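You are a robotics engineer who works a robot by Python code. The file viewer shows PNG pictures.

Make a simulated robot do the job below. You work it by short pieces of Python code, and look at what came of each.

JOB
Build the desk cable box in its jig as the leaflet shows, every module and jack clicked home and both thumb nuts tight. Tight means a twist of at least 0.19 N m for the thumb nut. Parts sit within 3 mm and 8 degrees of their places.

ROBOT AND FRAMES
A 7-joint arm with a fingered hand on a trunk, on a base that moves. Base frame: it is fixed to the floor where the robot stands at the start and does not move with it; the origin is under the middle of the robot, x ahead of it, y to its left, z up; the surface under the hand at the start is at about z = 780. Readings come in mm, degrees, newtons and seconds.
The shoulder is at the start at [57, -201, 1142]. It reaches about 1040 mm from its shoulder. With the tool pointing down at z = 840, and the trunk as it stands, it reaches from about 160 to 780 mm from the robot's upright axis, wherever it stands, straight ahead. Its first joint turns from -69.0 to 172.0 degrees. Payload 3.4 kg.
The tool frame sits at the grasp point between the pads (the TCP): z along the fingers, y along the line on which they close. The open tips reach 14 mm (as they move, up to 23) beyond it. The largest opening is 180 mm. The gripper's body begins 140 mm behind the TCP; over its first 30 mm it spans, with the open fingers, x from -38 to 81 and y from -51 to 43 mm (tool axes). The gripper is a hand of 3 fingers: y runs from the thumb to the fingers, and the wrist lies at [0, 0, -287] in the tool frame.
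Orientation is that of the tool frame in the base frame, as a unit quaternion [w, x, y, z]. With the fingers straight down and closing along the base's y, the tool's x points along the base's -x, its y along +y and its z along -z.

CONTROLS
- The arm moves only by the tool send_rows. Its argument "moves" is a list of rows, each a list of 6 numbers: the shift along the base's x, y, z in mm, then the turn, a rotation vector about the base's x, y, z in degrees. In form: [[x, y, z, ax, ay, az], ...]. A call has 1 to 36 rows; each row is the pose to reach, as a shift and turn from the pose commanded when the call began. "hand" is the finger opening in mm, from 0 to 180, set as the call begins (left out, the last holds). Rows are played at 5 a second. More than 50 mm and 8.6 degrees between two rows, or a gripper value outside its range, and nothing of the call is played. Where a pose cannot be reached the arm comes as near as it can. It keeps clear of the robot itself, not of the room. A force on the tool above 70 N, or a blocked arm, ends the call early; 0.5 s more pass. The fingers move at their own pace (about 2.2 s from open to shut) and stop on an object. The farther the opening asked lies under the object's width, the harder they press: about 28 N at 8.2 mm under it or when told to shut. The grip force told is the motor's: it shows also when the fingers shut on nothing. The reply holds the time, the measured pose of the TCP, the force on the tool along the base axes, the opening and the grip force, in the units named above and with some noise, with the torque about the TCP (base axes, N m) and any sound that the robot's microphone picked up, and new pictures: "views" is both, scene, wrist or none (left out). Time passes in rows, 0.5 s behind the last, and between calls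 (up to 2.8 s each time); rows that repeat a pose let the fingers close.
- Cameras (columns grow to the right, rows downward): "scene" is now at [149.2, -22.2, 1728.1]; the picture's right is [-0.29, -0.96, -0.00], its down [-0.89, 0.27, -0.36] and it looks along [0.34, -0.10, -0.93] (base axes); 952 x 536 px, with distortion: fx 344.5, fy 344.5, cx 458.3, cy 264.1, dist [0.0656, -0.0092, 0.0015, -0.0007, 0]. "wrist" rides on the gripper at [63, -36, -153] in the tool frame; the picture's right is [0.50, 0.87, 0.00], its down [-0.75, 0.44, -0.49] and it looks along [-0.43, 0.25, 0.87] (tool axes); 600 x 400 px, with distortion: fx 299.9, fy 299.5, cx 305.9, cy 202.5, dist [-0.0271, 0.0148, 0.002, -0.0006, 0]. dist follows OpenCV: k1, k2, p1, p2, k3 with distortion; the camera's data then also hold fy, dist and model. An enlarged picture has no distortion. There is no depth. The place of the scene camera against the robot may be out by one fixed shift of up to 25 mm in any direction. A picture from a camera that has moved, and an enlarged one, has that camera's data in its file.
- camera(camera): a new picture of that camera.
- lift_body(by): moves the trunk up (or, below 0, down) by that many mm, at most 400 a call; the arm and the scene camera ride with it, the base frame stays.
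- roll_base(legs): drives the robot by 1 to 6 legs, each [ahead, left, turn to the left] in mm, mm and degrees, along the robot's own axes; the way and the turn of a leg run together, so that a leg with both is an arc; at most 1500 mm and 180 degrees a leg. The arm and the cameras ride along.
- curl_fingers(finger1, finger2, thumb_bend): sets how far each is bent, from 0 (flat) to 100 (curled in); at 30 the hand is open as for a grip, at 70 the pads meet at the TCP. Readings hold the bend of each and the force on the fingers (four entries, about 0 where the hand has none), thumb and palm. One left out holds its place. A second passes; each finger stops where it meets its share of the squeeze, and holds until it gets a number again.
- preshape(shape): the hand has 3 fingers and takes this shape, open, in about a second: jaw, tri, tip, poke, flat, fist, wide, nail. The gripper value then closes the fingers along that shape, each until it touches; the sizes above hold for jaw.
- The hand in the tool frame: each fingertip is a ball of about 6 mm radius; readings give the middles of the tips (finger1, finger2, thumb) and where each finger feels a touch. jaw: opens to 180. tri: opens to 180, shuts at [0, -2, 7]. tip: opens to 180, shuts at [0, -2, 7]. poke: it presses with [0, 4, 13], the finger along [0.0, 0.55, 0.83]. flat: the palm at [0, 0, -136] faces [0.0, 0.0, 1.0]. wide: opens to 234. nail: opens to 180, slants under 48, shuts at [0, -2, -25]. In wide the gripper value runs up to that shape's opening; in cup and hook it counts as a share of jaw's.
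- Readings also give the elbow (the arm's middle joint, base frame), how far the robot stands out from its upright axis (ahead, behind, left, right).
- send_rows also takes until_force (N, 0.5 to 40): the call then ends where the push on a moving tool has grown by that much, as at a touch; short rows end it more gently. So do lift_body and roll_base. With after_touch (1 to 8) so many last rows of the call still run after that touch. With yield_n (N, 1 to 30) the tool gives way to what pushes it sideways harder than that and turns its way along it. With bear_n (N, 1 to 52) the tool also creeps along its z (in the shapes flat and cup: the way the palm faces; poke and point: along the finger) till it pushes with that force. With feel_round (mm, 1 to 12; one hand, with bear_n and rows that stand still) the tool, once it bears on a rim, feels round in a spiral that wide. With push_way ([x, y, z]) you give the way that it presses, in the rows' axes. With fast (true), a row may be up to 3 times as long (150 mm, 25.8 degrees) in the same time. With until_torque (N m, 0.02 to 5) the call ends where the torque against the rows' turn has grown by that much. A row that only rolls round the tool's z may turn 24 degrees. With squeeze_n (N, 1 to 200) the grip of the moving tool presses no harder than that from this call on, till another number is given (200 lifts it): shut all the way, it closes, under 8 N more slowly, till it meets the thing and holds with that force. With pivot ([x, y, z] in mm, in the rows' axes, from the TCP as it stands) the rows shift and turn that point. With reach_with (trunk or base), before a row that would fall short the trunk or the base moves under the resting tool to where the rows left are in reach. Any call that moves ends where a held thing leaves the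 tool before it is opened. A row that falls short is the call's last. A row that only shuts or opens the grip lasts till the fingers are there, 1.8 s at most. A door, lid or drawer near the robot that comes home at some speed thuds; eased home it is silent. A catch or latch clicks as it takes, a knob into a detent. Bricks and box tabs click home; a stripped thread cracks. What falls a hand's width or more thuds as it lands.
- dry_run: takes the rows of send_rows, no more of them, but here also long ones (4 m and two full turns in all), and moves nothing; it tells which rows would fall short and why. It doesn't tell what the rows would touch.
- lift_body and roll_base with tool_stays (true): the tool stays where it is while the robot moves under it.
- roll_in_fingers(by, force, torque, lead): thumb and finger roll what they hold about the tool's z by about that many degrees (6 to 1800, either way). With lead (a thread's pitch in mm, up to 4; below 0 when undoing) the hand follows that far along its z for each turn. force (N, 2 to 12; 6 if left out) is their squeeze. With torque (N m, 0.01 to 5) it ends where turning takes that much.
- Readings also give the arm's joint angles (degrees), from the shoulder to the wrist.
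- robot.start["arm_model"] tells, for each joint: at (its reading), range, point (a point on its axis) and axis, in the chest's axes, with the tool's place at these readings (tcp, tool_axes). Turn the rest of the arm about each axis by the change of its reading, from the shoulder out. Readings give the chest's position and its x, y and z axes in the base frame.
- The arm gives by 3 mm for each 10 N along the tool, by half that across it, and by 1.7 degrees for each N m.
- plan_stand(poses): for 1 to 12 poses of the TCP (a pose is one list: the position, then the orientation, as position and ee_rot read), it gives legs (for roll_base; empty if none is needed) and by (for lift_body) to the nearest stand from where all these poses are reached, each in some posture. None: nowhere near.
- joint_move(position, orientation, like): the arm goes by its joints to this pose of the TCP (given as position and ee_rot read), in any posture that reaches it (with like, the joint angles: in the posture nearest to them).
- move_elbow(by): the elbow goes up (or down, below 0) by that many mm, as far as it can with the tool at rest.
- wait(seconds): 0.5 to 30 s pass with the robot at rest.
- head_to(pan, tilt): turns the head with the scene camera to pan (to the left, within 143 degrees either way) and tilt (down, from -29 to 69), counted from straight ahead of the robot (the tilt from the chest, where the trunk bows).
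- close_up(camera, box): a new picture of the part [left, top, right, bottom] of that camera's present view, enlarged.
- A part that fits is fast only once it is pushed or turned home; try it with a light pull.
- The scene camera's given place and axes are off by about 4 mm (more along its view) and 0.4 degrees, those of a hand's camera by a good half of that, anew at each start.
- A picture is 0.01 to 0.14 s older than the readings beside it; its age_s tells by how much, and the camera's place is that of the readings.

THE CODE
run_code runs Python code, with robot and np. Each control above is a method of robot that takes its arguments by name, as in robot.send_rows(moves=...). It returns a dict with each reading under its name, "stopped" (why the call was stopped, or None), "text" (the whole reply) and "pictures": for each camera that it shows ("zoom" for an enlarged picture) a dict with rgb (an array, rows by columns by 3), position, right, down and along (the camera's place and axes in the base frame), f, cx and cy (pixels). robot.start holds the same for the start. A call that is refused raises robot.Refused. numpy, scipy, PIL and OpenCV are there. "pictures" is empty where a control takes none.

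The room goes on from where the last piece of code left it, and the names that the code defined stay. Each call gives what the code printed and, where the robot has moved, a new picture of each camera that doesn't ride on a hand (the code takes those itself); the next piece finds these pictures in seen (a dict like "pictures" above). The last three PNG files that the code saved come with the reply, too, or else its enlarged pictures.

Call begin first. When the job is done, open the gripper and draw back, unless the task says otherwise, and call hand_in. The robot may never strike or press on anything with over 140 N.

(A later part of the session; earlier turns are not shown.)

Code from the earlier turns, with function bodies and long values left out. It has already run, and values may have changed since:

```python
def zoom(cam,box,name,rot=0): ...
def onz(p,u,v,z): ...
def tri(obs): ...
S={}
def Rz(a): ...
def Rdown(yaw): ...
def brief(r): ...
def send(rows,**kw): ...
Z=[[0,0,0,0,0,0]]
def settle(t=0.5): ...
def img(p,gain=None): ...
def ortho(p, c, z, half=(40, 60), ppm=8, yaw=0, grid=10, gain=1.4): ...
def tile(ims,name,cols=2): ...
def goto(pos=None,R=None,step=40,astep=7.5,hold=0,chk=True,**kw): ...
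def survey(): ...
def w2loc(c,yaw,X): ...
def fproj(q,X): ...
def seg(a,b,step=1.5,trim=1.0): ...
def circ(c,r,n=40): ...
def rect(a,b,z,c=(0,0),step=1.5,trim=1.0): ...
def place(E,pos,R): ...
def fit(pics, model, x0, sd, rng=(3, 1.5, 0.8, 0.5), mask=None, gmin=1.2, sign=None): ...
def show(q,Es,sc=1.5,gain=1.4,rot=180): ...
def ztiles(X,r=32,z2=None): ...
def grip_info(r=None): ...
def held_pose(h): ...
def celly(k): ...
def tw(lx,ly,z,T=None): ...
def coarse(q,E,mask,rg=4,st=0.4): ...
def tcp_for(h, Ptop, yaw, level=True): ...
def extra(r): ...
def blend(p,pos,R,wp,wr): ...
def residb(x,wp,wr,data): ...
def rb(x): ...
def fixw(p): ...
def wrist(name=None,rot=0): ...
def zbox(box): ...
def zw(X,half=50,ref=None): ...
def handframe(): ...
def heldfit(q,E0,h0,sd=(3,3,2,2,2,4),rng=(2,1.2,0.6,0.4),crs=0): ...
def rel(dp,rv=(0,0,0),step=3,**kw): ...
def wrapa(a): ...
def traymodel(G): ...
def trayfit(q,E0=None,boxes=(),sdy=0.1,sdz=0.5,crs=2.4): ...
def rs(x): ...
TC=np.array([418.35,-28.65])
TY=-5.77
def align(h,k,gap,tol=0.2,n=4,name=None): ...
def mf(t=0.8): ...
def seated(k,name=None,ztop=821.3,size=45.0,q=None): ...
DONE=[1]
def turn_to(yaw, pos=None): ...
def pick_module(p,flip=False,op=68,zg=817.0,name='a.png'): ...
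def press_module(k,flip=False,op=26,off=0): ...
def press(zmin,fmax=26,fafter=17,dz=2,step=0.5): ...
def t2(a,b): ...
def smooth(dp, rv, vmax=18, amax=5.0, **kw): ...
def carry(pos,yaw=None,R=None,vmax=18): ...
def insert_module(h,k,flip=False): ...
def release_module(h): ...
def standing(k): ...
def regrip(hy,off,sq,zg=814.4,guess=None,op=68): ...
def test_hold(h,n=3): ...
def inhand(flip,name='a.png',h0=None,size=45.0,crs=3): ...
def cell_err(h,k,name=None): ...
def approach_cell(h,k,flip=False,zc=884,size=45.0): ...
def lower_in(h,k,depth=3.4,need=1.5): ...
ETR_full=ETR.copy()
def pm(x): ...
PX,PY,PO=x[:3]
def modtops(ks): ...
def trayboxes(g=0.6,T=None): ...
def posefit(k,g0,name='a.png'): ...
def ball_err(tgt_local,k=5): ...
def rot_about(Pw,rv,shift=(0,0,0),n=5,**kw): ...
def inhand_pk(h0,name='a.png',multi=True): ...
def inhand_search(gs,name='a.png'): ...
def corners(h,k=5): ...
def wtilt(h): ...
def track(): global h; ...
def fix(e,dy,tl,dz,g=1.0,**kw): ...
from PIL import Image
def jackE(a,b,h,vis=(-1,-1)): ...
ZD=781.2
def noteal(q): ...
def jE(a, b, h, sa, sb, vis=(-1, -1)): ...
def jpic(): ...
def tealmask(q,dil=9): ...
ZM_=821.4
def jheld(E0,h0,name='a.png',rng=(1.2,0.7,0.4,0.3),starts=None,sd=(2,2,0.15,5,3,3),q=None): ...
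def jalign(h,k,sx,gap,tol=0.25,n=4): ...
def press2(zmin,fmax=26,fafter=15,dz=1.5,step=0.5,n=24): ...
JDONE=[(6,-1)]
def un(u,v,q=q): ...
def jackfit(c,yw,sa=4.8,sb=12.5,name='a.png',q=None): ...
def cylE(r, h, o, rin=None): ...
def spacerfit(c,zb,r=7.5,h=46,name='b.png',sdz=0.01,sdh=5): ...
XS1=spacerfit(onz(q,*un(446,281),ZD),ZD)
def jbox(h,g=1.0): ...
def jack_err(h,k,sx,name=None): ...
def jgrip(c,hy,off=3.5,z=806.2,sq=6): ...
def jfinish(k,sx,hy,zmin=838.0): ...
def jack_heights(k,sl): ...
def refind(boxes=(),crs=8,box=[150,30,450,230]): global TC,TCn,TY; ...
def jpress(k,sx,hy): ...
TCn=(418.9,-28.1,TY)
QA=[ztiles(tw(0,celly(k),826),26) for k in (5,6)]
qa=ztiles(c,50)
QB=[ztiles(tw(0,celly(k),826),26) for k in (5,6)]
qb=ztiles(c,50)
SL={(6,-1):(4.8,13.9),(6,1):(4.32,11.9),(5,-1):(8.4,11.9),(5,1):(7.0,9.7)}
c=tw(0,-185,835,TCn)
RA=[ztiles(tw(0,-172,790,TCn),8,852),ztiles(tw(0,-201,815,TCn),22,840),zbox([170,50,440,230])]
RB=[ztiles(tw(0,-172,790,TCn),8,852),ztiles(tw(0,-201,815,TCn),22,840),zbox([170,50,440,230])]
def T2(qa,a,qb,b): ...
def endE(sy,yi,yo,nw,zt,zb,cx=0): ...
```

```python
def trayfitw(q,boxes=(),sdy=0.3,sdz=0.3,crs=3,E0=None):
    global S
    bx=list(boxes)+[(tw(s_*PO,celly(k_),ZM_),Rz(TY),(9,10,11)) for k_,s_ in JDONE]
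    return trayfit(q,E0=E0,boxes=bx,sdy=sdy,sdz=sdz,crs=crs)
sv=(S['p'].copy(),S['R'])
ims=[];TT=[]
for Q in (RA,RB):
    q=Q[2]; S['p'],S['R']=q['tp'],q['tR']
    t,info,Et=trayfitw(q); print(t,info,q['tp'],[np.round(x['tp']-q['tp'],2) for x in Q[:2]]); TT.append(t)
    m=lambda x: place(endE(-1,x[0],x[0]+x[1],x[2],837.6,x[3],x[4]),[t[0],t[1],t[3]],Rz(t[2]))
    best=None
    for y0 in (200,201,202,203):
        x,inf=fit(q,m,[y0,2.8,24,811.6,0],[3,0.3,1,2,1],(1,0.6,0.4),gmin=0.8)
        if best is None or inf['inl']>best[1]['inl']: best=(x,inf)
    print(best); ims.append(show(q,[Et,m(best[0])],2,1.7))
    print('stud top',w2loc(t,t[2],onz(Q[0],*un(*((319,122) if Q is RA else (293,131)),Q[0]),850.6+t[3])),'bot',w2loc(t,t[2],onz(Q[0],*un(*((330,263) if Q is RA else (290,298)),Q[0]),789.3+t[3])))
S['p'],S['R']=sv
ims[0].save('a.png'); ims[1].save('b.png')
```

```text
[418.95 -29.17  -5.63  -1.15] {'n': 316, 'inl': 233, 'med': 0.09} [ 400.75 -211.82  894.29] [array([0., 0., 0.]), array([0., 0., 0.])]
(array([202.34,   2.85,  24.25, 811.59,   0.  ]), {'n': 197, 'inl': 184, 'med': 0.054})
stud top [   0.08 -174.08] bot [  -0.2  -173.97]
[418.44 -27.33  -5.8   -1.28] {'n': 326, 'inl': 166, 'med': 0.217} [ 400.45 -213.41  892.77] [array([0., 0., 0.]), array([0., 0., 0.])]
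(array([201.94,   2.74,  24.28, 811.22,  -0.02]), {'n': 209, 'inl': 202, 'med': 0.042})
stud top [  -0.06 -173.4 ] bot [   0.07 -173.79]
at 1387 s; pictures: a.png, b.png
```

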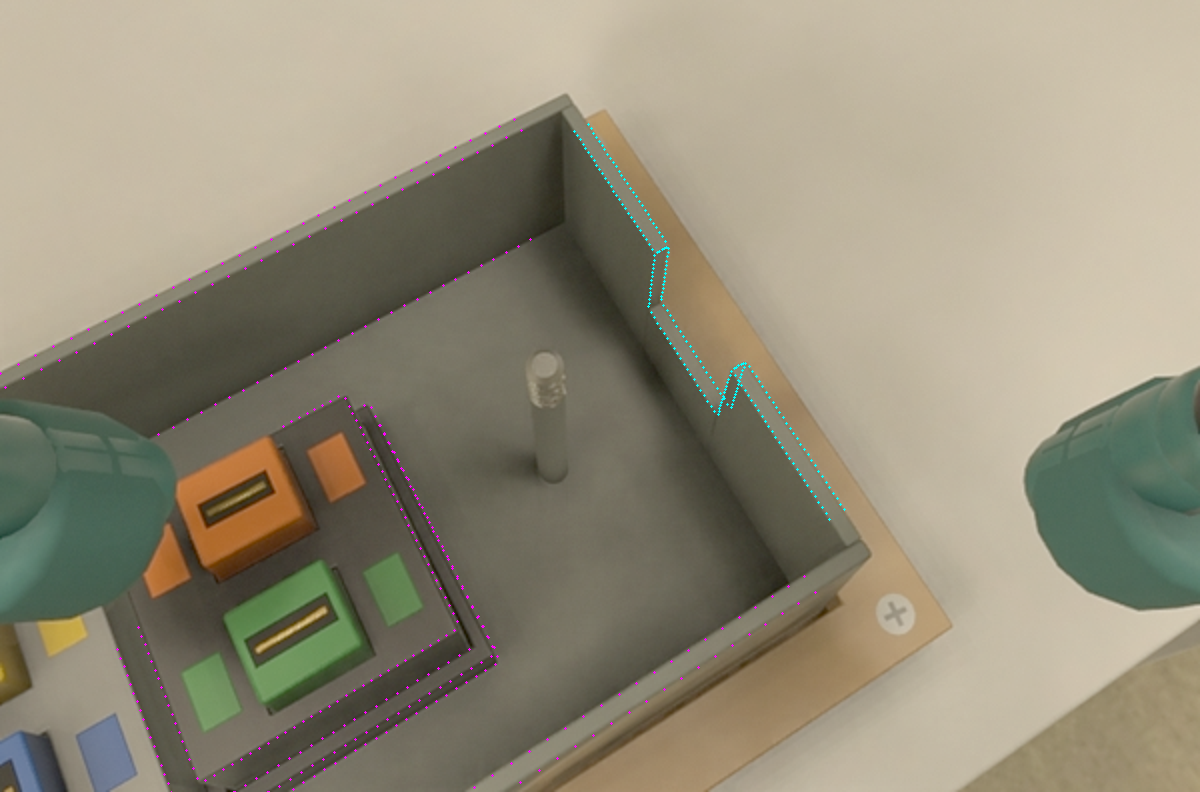

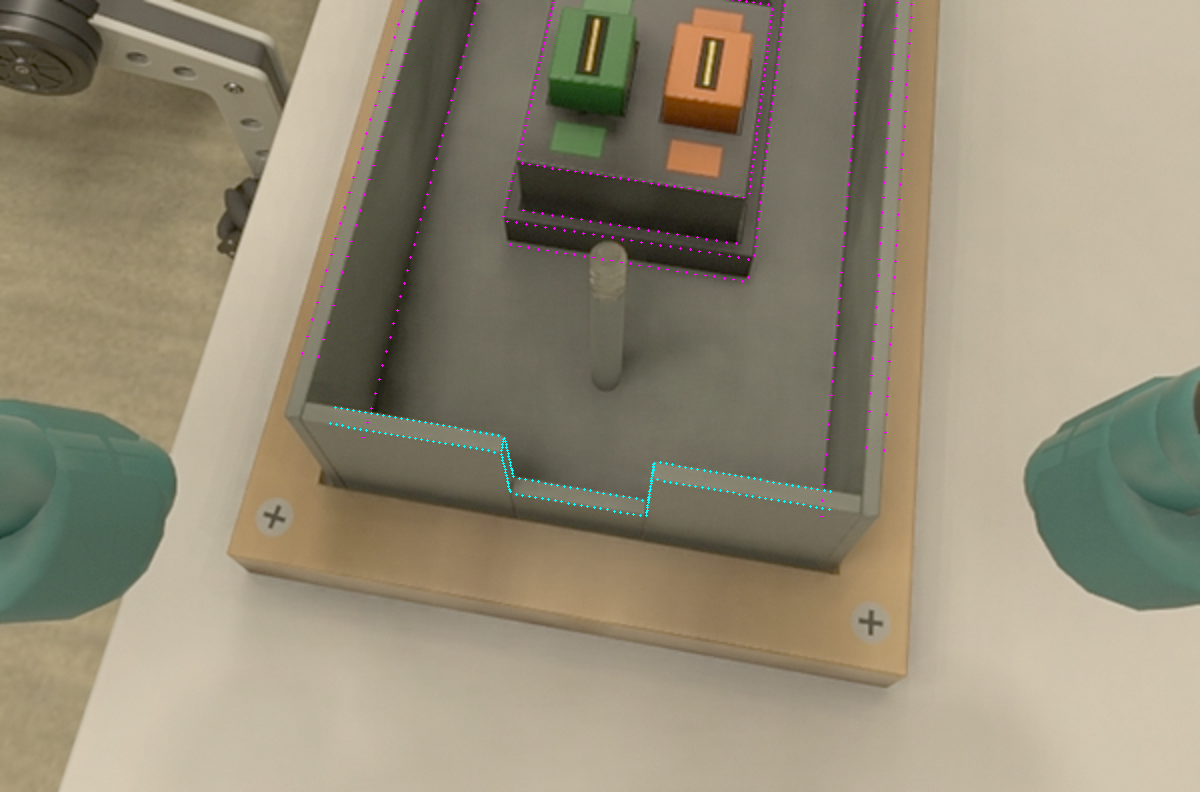

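```python
SY=174.0; ZS=850.6; ZWT=837.6
EEND=np.concatenate([endE(s_,202.1,204.9,24.2,ZWT,811.5)[::2] for s_ in(-1,1)])
ETR=np.concatenate([ETR_full,modtops(DONE),EEND])
ETR=ETR[~((np.abs(ETR[:,2]-821.4)<0.01)&(np.abs(ETR[:,0])<21)&((np.abs(ETR[:,1]-celly(5))<12)|(np.abs(ETR[:,1]-celly(6))<12)))]
_tb0=trayboxes
def trayboxes(g=0.6,T=None):
    T=T if T is not None else (TC[0],TC[1],TY,0); B=_tb0(g,T); R=Rz(T[2])
    for sy in(-1,1):
        B+=[(tw(sx*29,sy*203.5,811+T[3],T),R,(16.7,1.25,26.4)) for sx in(-1,1)]+[(tw(0,sy*203.5,798+T[3],T),R,(13,1.25,13.3)),(tw(0,sy*SY,820,T),R,(4,4,32))]
    return B
TC=np.array([418.8,-28.2]); TCn=(418.8,-28.2,TY)
hy=TY-60
goto([S['p'][0],S['p'][1],915],Rdown(TY+70),hand=40)
turn_to(hy,[392.5,290.1,915]); goto([392.5,290.1,865],Rdown(hy),step=20); settle(0.8)
XS1=spacerfit(XS1[:2],ZD,7,48.3,sdh=1); wrist('w.png',180);
```

```text
[392.01 289.36   6.87  48.72   3.52   0.  ] {'n': 115, 'inl': 111, 'med': 0.031}
at 1395 s; pictures: scene, b.png, w.png
```

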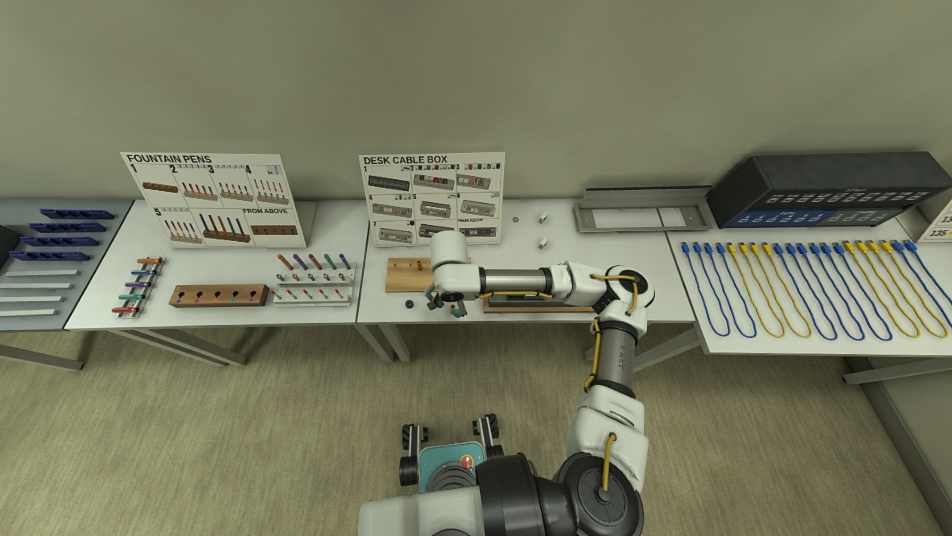

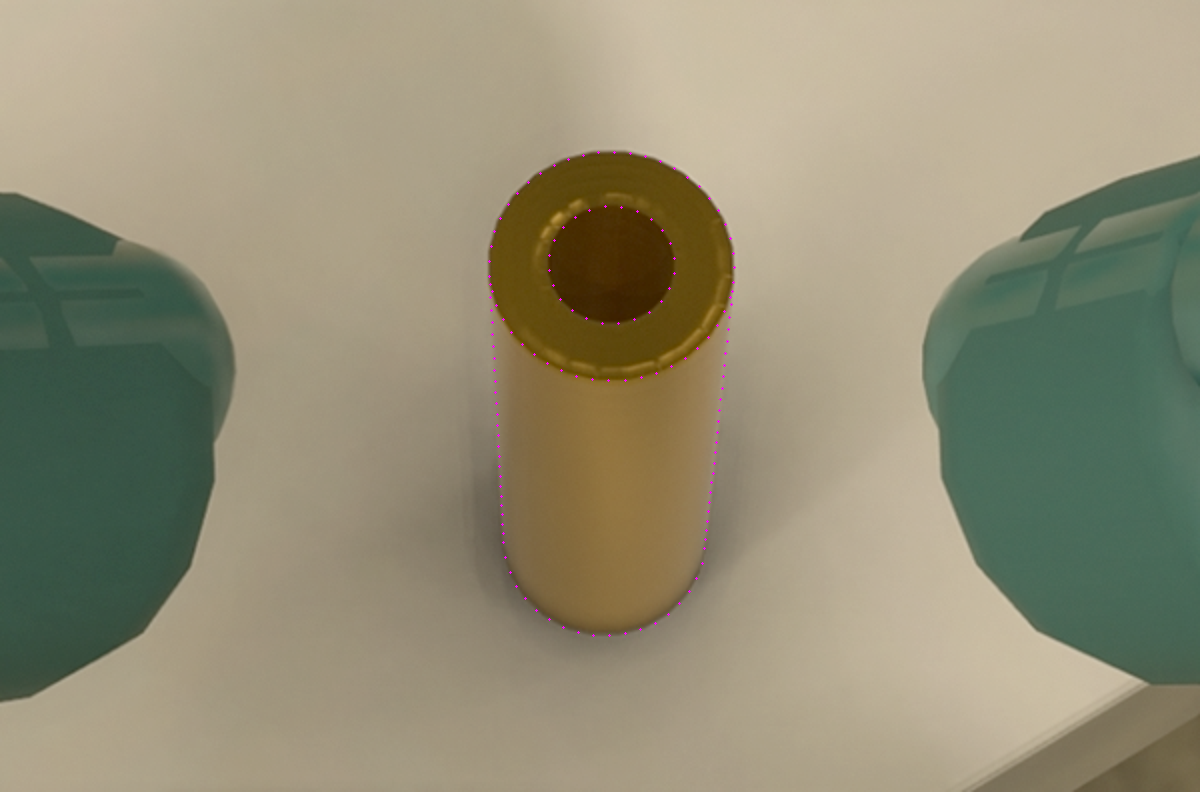

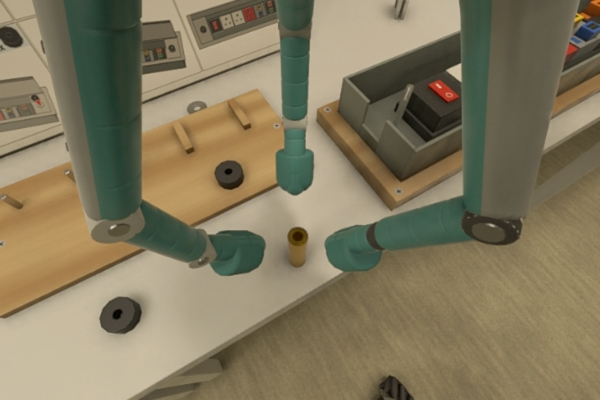

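```python
SH=48.3
def sgrip(c,hy,ztop):
    r=send(Z*2,hand=30)
    jgrip(c,hy,off=0,z=ztop-1.0,sq=6)
    return ztop-S['p'][2]
def sheld(h0,name='a.png',sdz=0.15,starts=None):
    settle(0.6); q=tealmask(zbox([250,120,360,205])); best=None
    o_=handframe()[1].inv().apply(q['position']-S['bp'])-np.array(h0[:3])
    E0=cylE(6.9,SH,o_,3.53)
    for s_ in (starts or [np.array([0,0,0,a,b,0]) for a in(-1.5,0,1.5) for b in(-1.5,0,1.5)]):
        h,info,E=heldfit(q,E0,np.array(h0)+s_,(2,2,sdz,5,5,0.01),(1.0,0.6,0.35))
        if best is None or (info['inl'],-info['med'])>(best[1]['inl'],-best[1]['med']): best=(h,info,E)
    h,info,E=best; print('held',h,info)
    if name:
        uv=fproj(q,E[:,:3]).astype(int); H_,W_=q['_teal'].shape; ok=q['_teal'][uv[:,1].clip(0,H_-1),uv[:,0].clip(0,W_-1)]==0
        show(q,[E[ok]],2).save(name)
    return h
hz=sgrip(XS1[:2],hy,ZD+SH)
smooth([0,0,15],[0,0,0],6); print(grip_info())
h=sheld([0,0,hz,0,0,0])
```

```text
t=1409.4 pos=[390.4 288.9 828.9] F=[0.4, -0.5, -0.3] T=[0.0, -0.03, -0.05] w=30.8 g=0.0 stop=None
w=10.1 g=5.4 ff=[5.3, 6.3, 0.1, 0.1] tips=[[8.6, 5.1, 6.7], [-9.6, 4.6, 7.3], [0.0, -9.1, 6.7]] touch=[[4.7, 3.6, 7.1], [-7.4, 3.0, 6.5], [-0.7, -6.9, 7.1]] F=[-0.11, 0.15, -0.07]
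w=10.5 g=6.2 ff=[5.3, 6.3, 0.0, 0.0] tips=[[8.3, 6.8, 6.4], [-11.5, 5.8, 7.1], [0.0, -9.1, 6.7]] touch=[[4.9, 5.0, 6.7], [-5.9, 5.4, 7.4], [0.1, -6.4, 6.9]] F=[-0.3, -0.4, -1.0]
held [-0.38 -0.63  0.69  2.58 -0.81  0.  ] {'n': 30, 'inl': 30, 'med': 0.018}
at 1416 s; pictures: scene, a.png
```

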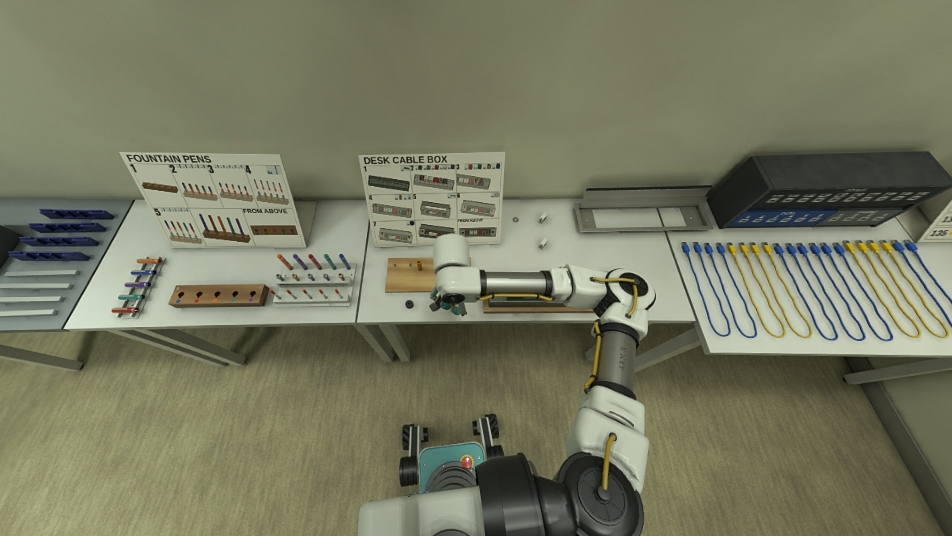

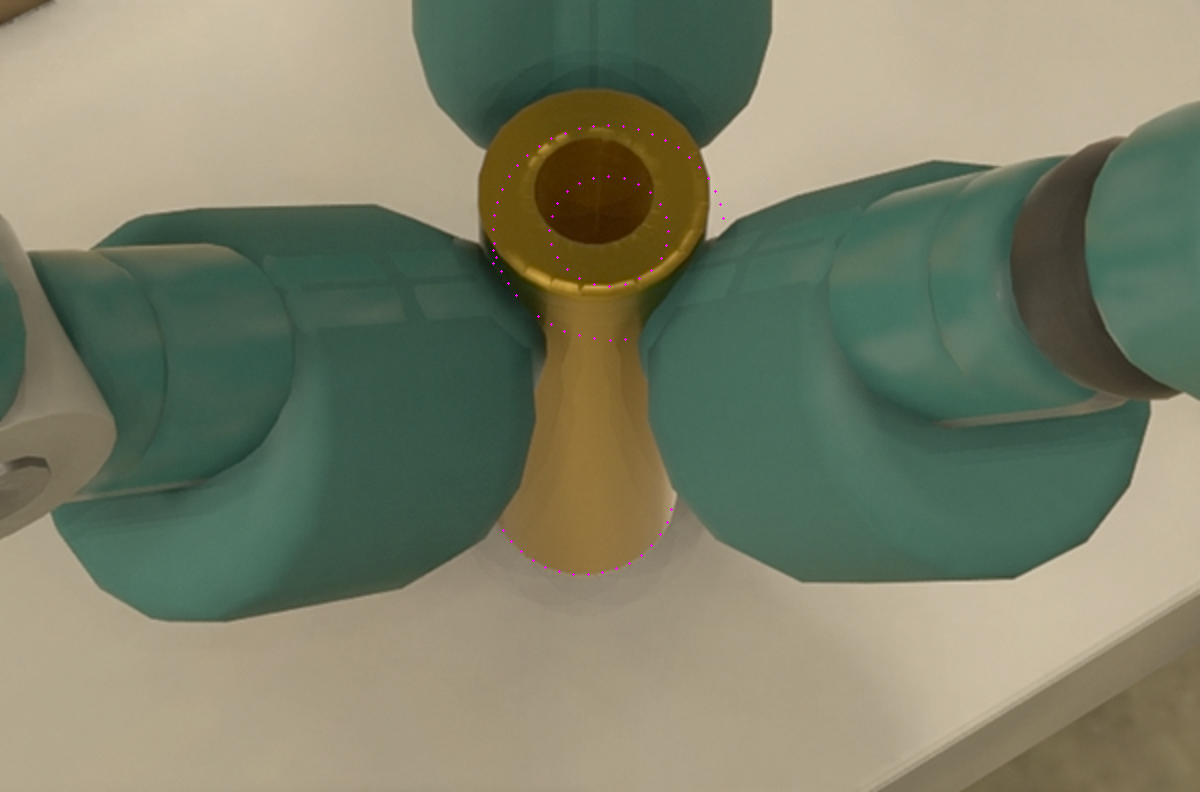

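```python
def sheld(h0,name='a.png',sdz=0.15,wide=True):
    settle(0.6); q=tealmask(zbox([250,120,360,205]),5); best=None; h0=np.array(h0,float)
    o_=handframe()[1].inv().apply(q['position']-S['bp'])-np.array(h0[:3])
    E0=cylE(6.9,SH,o_,3.53); Eb=E0[-20:]; E0=np.concatenate([E0,Eb+[0,0,0.001,0,0,0]])
    if wide:
        d=coarse(q,place(E0[:72],*held_pose(h0)),lambda q,X:np.ones(len(X),bool),4,0.3); h0[:2]+=handframe()[1].inv().apply([d[0],d[1],0])[:2]
    g=(-3,-1.5,0,1.5,3) if wide else (-0.7,0,0.7)
    for s_ in [np.array([0,0,0,a,b,0]) for a in g for b in g]:
        h,info,E=heldfit(q,E0,h0+s_,(2,2,sdz,5,5,0.01),(1.0,0.6,0.35))
        if best is None or (info['inl'],-info['med'])>(best[1]['inl'],-best[1]['med']): best=(h,info,E)
    h,info,E=best; print('held',h,info)
    if name:
        uv=fproj(q,E[:,:3]).astype(int); H_,W_=q['_teal'].shape; ok=q['_teal'][uv[:,1].clip(0,H_-1),uv[:,0].clip(0,W_-1)]==0
        show(q,[E[ok]],2).save(name)
    return h
h=sheld([0,0,hz,0,0,0])
carry([S['p'][0],S['p'][1],915],vmax=12)
P,R=tcp_for(h,tw(0,SY,ZS+SH+14,TCn),hy); carry([P[0],P[1],915],hy,R); print(grip_info())
h=sheld(h,'b.png',wide=False)
```

```text
held [1.07 1.23 1.64 0.09 1.29 0.  ] {'n': 107, 'inl': 104, 'med': 0.016}
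w=10.5 g=3.9 ff=[3.6, 4.8, 0.0, 0.1] tips=[[9.9, 6.3, 7.3], [-11.5, 5.8, 7.1], [0.0, -11.3, 6.4]] touch=[[4.5, 4.8, 7.8], [-6.2, 4.2, 6.9], [-1.1, -6.8, 7.3]] F=[-0.2, -0.5, -0.9]
held [ 0.62  1.04  1.62 -0.34  0.5   0.  ] {'n': 100, 'inl': 98, 'med': 0.029}
at 1425 s; pictures: scene, a.png, b.png
```

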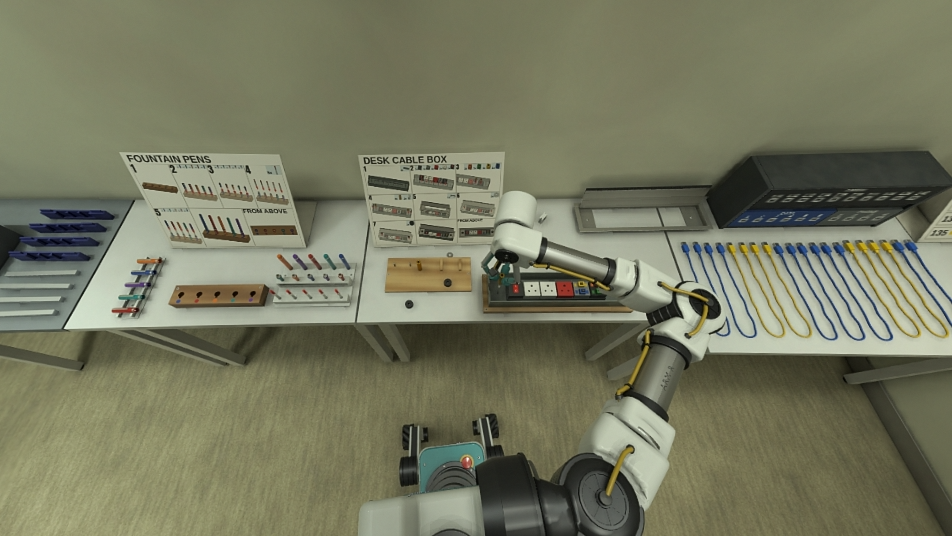

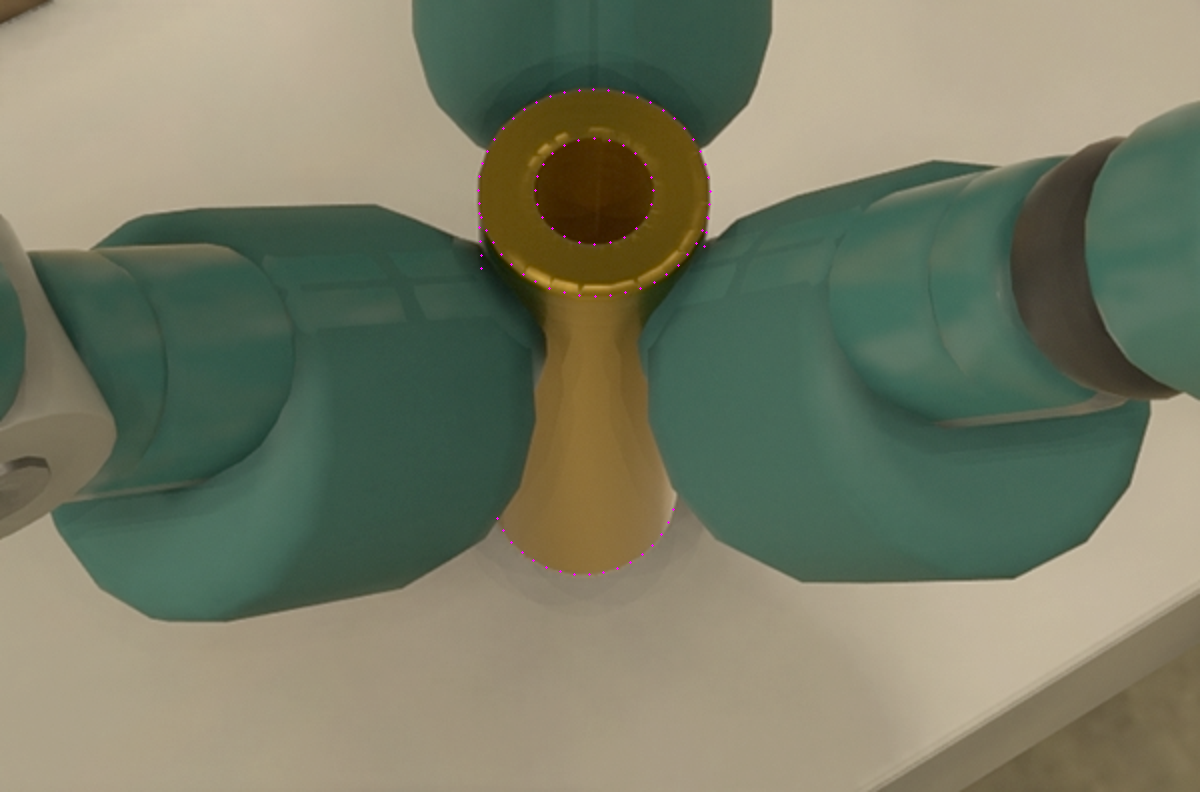

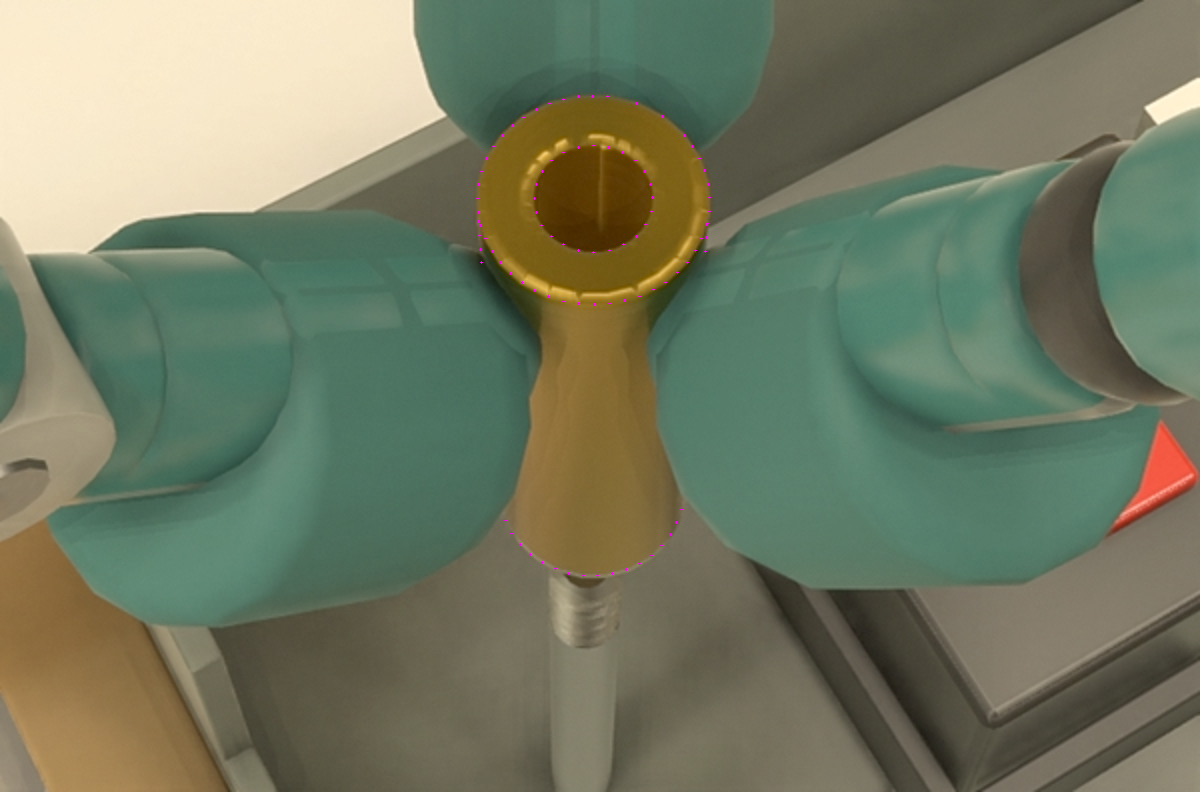

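```python
def sheld(h0,name='a.png',wide=False):
    settle(0.6); q=tealmask(zbox([250,120,360,205]),5); best=None; h0=np.array(h0,float)
    o_=handframe()[1].inv().apply(q['position']-S['bp'])-np.array(h0[:3])
    E0=cylE(6.95,SH,o_,3.55); Eb=E0[-20:].copy(); Eb[:,:2]*=6.8/6.95; E0=np.concatenate([E0[:-20],Eb,Eb+[0,0,0.001,0,0,0]])
    if wide:
        d=coarse(q,place(E0[:72],*held_pose(h0)),lambda q,X:np.ones(len(X),bool),4,0.3); h0[:2]+=handframe()[1].inv().apply([d[0],d[1],0])[:2]
    g=(-3,-1.5,0,1.5,3) if wide else (-0.7,0,0.7)
    H=lambda x: np.array([x[0],x[1],h0[2],x[2],x[3],0]); m=lambda x: place(E0,*held_pose(H(x)))
    for s_ in [np.array([0,0,a,b]) for a in g for b in g]:
        x,info=fit(q,m,h0[[0,1,3,4]]+s_,(2,2,5,5),(1.0,0.6,0.35))
        if best is None or (info['inl'],-info['med'])>(best[1]['inl'],-best[1]['med']): best=(x,info)
    x,info=best; h=H(x); E=m(x); print('held',h,info)
    if name:
        uv=fproj(q,E[:,:3]).astype(int); H_,W_=q['_teal'].shape; ok=q['_teal'][uv[:,1].clip(0,H_-1),uv[:,0].clip(0,W_-1)]==0
        show(q,[E[ok]],2).save(name)
    return h
def studE(sy,t,o):
    c=tw(0,sy*SY,ZS-14+t[3],t); E=cylE(3.0,ZS-14-789.3,o-c)[48:]; return E+np.r_[c,0,0,0]
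def stud_err(h,sy,name=None,Hh=None,rad=8):
    Hh=SH if Hh is None else Hh
    settle(0.7); q=zbox([170,30,440,210]); c,R=held_pose(h)
    t,info,Et=trayfitw(q,[(c+R.apply([0,0,-Hh/2]),R,(rad,rad,Hh/2+1))],sdy=0.1,sdz=0.3,crs=2.4)
    bot=c+R.apply([0,0,-Hh]); tgt=tw(0,sy*SY,0,t); tl=np.degrees(np.cross(R.apply([0,0,1]),[0,0,1])); gap=bot[2]-ZS-t[3]
    print('err',(tgt-bot)[:2],'tilt',tl[:2],'gap %.1f'%gap,'tray',t,info['inl'],info['n'])
    if name: show(q,[Et,studE(sy,t,q['position']),place(circ((0,0,-Hh),rad-1),c,R)],2,1.7).save(name)
    return (tgt-bot)[:2],tl,gap
def salign(h,sy,gap,tol=0.3,n=4,Hh=None,rad=8):
    Hh=SH if Hh is None else Hh
    for i in range(n):
        e,tl,z=stud_err(h,sy,None,Hh,rad)
        if np.linalg.norm(e)<tol and abs(z-gap)<1: return True
        c,R=held_pose(h); piv=c+R.apply([0,0,-Hh])-S['bp']
        r=rel([e[0],e[1],gap-z if abs(z-gap)>0.8 else 0],[tl[0]*(abs(tl[0])>0.4),tl[1]*(abs(tl[1])>0.4),0],pivot=list(map(float,piv)),until_force=2.5)
        if r['stopped']: print(r['stopped']); return False
r=send(Z*4,hand=0,squeeze_n=7); print(grip_info())
h[2]=0.6; h=sheld(h,None,wide=True); salign(h,1,3); h=sheld(h,'b.png'); stud_err(h,1,'a.png');
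```

```text
w=11.0 g=4.7 ff=[4.3, 5.5, 0.0, 0.0] tips=[[9.9, 6.3, 7.3], [-11.5, 5.8, 7.1], [0.0, -10.7, 6.0]] touch=[[5.0, 5.5, 6.6], [-6.1, 4.4, 6.8], [-0.6, -6.7, 6.0]] F=[0.05, -0.02, -0.28]
held [ 1.12  1.76  0.6  -2.11  0.75  0.  ] {'n': 101, 'inl': 98, 'med': 0.028}
err [1.09 0.39] tilt [ 0.98 -1.67] gap 17.8 tray [419.16 -28.9   -5.85  -0.01] 193 289
err [-0.17 -0.09] tilt [ 0.57 -0.23] gap 4.0 tray [419.24 -29.11  -5.83  -0.32] 208 297
held [ 1.41  1.62  0.6  -1.57 -0.02  0.  ] {'n': 67, 'inl': 63, 'med': 0.08}
err [-0.91  0.62] tilt [1.04 0.58] gap 4.0 tray [419.26 -29.13  -5.82  -0.22] 201 297
at 1430 s; pictures: scene, b.png, a.png
```

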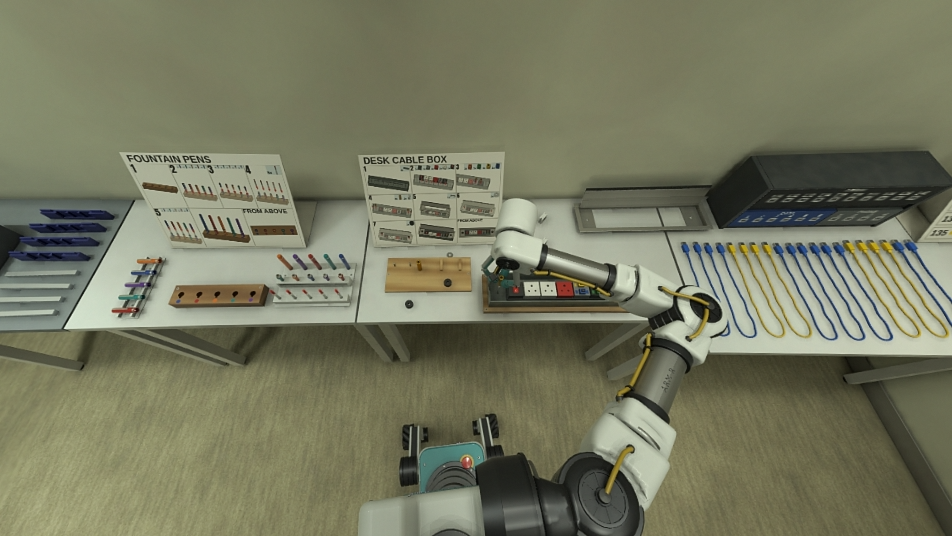

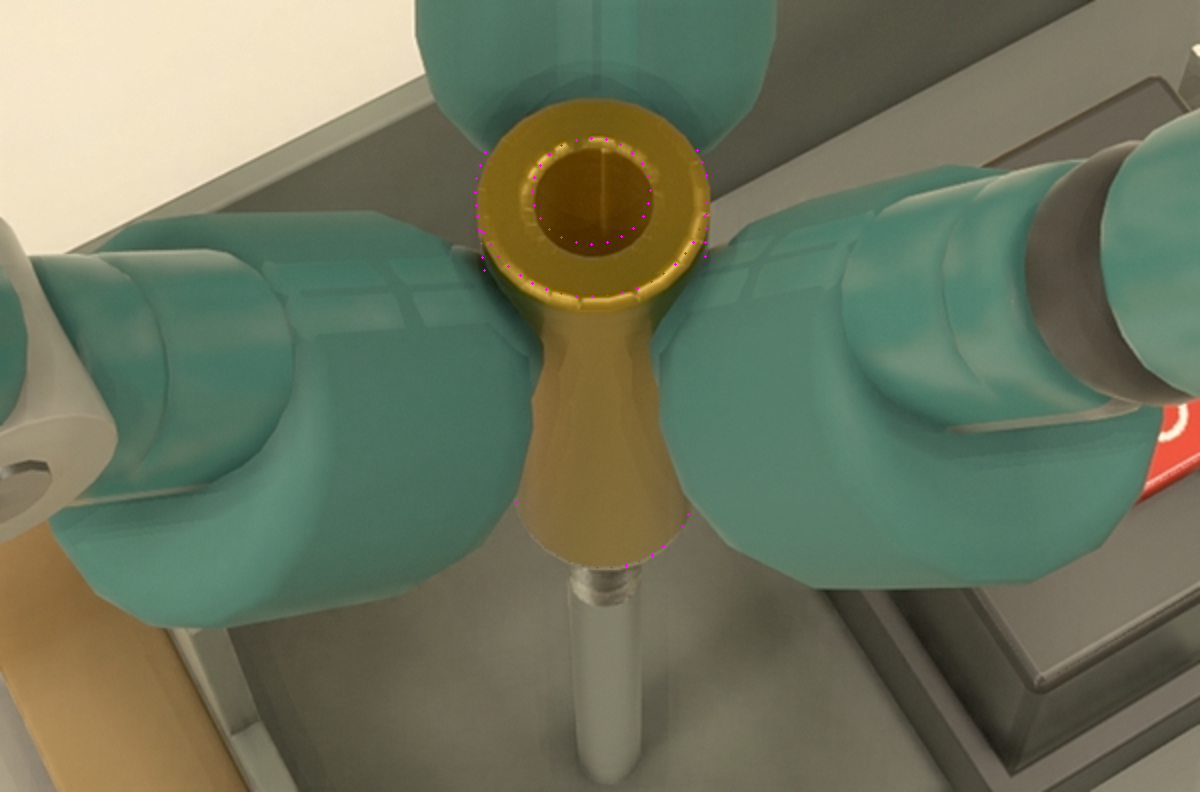

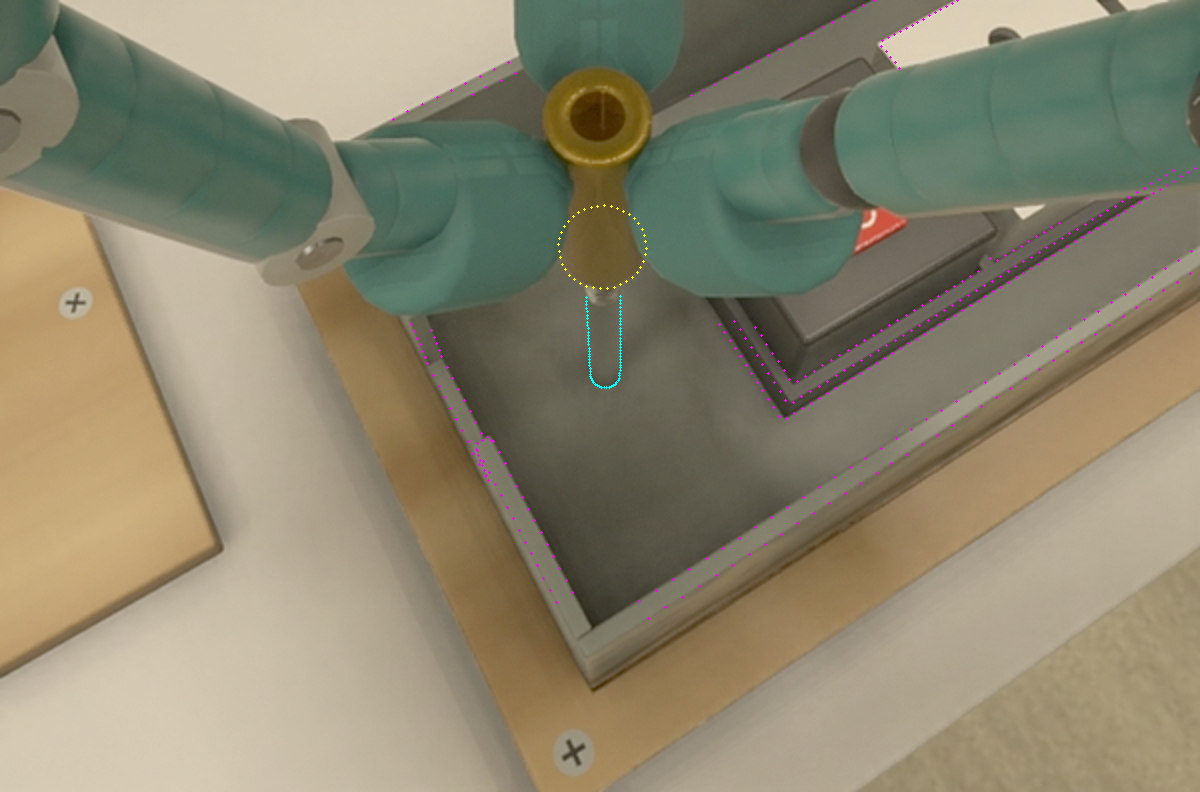

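```python
d=np.array([-0.7,0.5])
rows=[[d[0],d[1],0,0,0,0]]*2+[[d[0],d[1],-0.8*i,0,0,0] for i in range(1,19)]
z0=S['p'][2]; r=send(rows,until_force=2.0); extra(r); print(z0,brief(r))
f,_=mf(); print(f,grip_info())
q=zbox([250,120,360,205]); img(q,1.5).rotate(180).resize((1200,792),Image.BICUBIC).save('b.png')
```

```text
902.0 t=1434.6 pos=[435.  146.2 886.3] F=[0.4, -0.2, 0.1] T=[-0.01, 0.0, -0.02] w=11.6 g=5.7 stop=None
[-0.06  0.   -0.43] w=11.6 g=5.5 ff=[5.0, 6.1, 0.0, 0.1] tips=[[9.2, 4.4, 6.7], [-9.7, 5.0, 7.7], [-0.8, -10.8, 5.6]] touch=[[5.2, 4.1, 7.3], [-6.1, 2.7, 7.5], [-0.6, -6.9, 5.8]] F=[-0.06, 0.0, -0.43]
at 1435 s; pictures: scene, b.png
```

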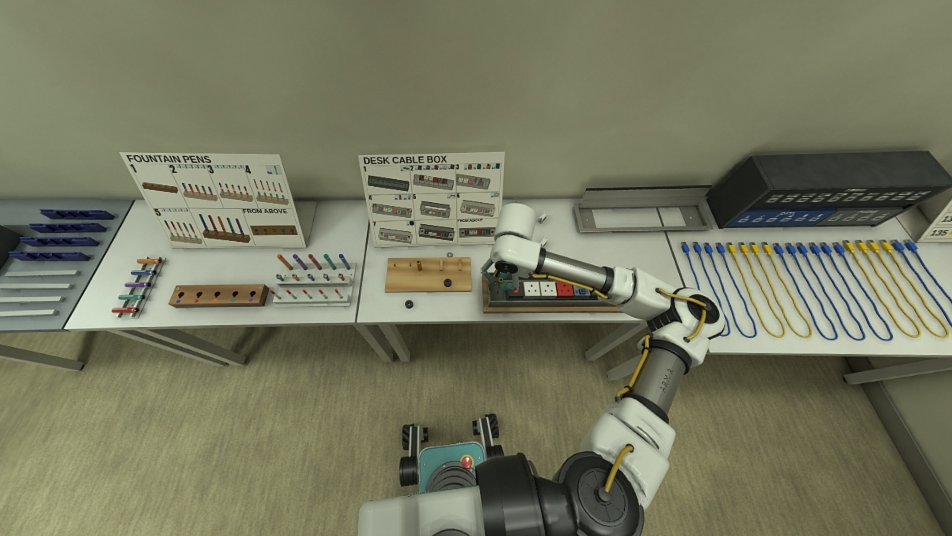

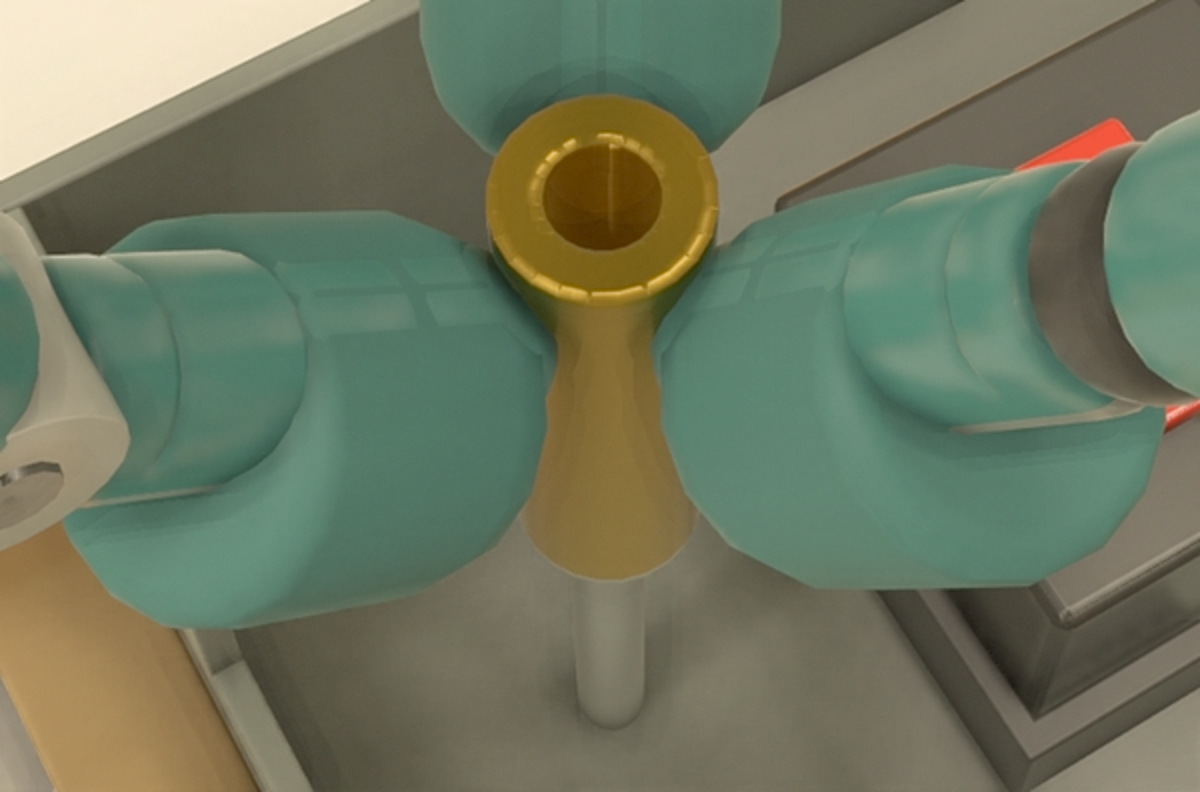

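```python
def sdown(d=(0,0)):
    n=int((S['p'][2]-833)/1.6)
    r=send([[d[0]*min(1,i/10),d[1]*min(1,i/10),-1.6*i,0,0,0] for i in range(1,n+1)],until_force=3.0); extra(r); print(brief(r)); f,_=mf(); print(f,grip_info())
    return S['p'][2]
z=sdown((0.2,-0.8))
if z<840:
    r=send(Z*5,hand=20,squeeze_n=200); extra(r); print(grip_info())
    r=rel([0,0,40],step=5,until_force=4); r=send(Z*4,hand=70); settle(0.6)
    q=zbox([170,50,440,230]); img(q,1.6).rotate(180).resize((1200,800),Image.BICUBIC).save('a.png')
```

```text
! stopped in row 33: the force on the tool changed by as much as was asked; the commanded pose now lies on the row's line, as far along as the tool got
t=1442.7 pos=[434.9 145.7 837.3] F=[1.2, 0.3, -0.5] T=[0.01, -0.02, -0.01] w=11.5 g=6.2 stop=stopped in row 33: the force on the tool changed by as much as was asked; the commanded pose now lies on the row's line, as far along as the tool got
[ 1.48  0.01 -0.14] w=11.9 g=5.4 ff=[4.5, 6.4, 0.0, 0.0] tips=[[9.2, 6.3, 7.4], [-9.2, 6.1, 6.8], [0.2, -10.4, 5.6]] touch=[[5.1, 4.6, 7.3], [-6.8, 4.0, 7.9], [-0.7, -5.7, 5.3]] F=[1.48, 0.01, -0.14]
w=19.7 g=0.0 ff=[0.0, 0.1, 0.1, 0.0] tips=[[14.1, 7.3, 6.7], [-13.7, 8.1, 7.6], [0.6, -16.2, 6.9]] touch=None F=[0.35, -0.2, -0.1]
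at 1450 s; pictures: scene, a.png
```

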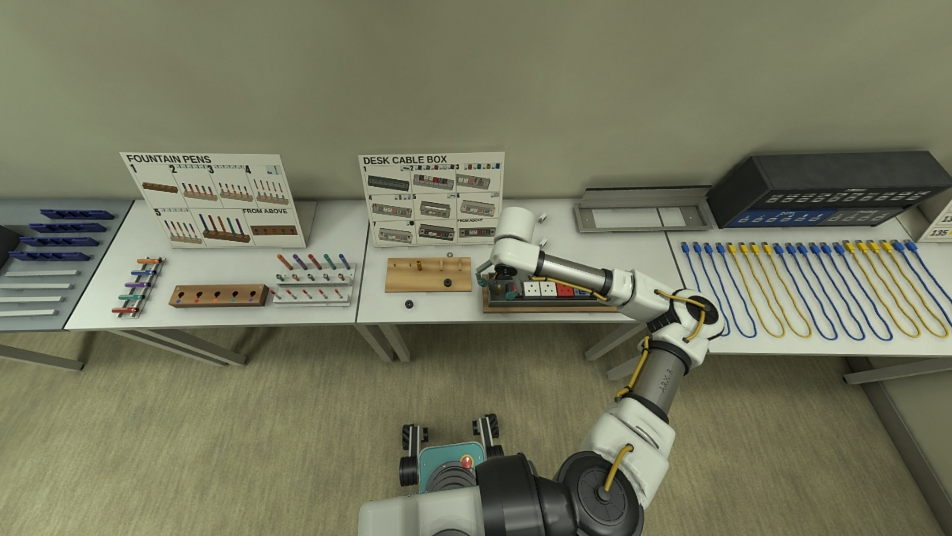

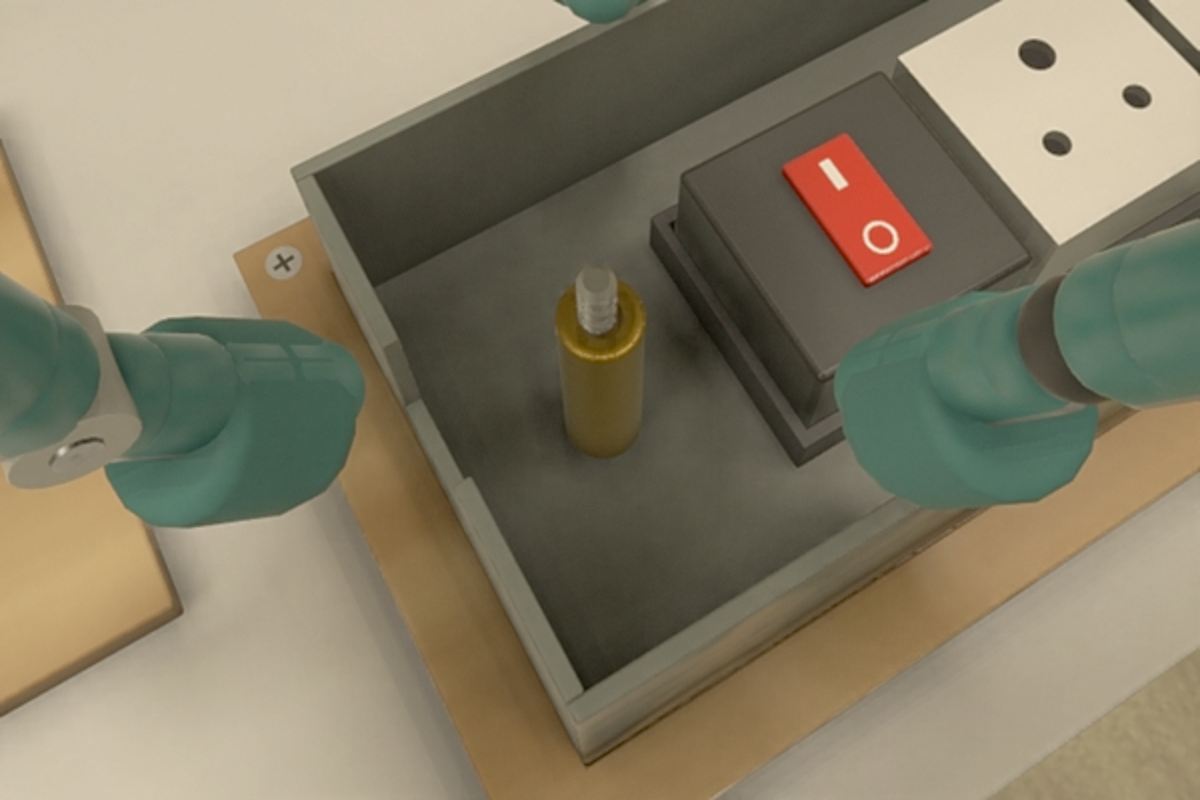

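```python
goto([S['p'][0],S['p'][1],930],Rdown(hy)); hy=TY
turn_to(hy,[500,370,930]); r=send(Z*3,hand=110); V2=survey()
img(V2[0],1.3).rotate(180).save('w.png')
ortho(V2,(520,360),790,(120,160),3.5,0,20).save('a.png')
```

```text
at 1456 s; pictures: scene, w.png, a.png
```

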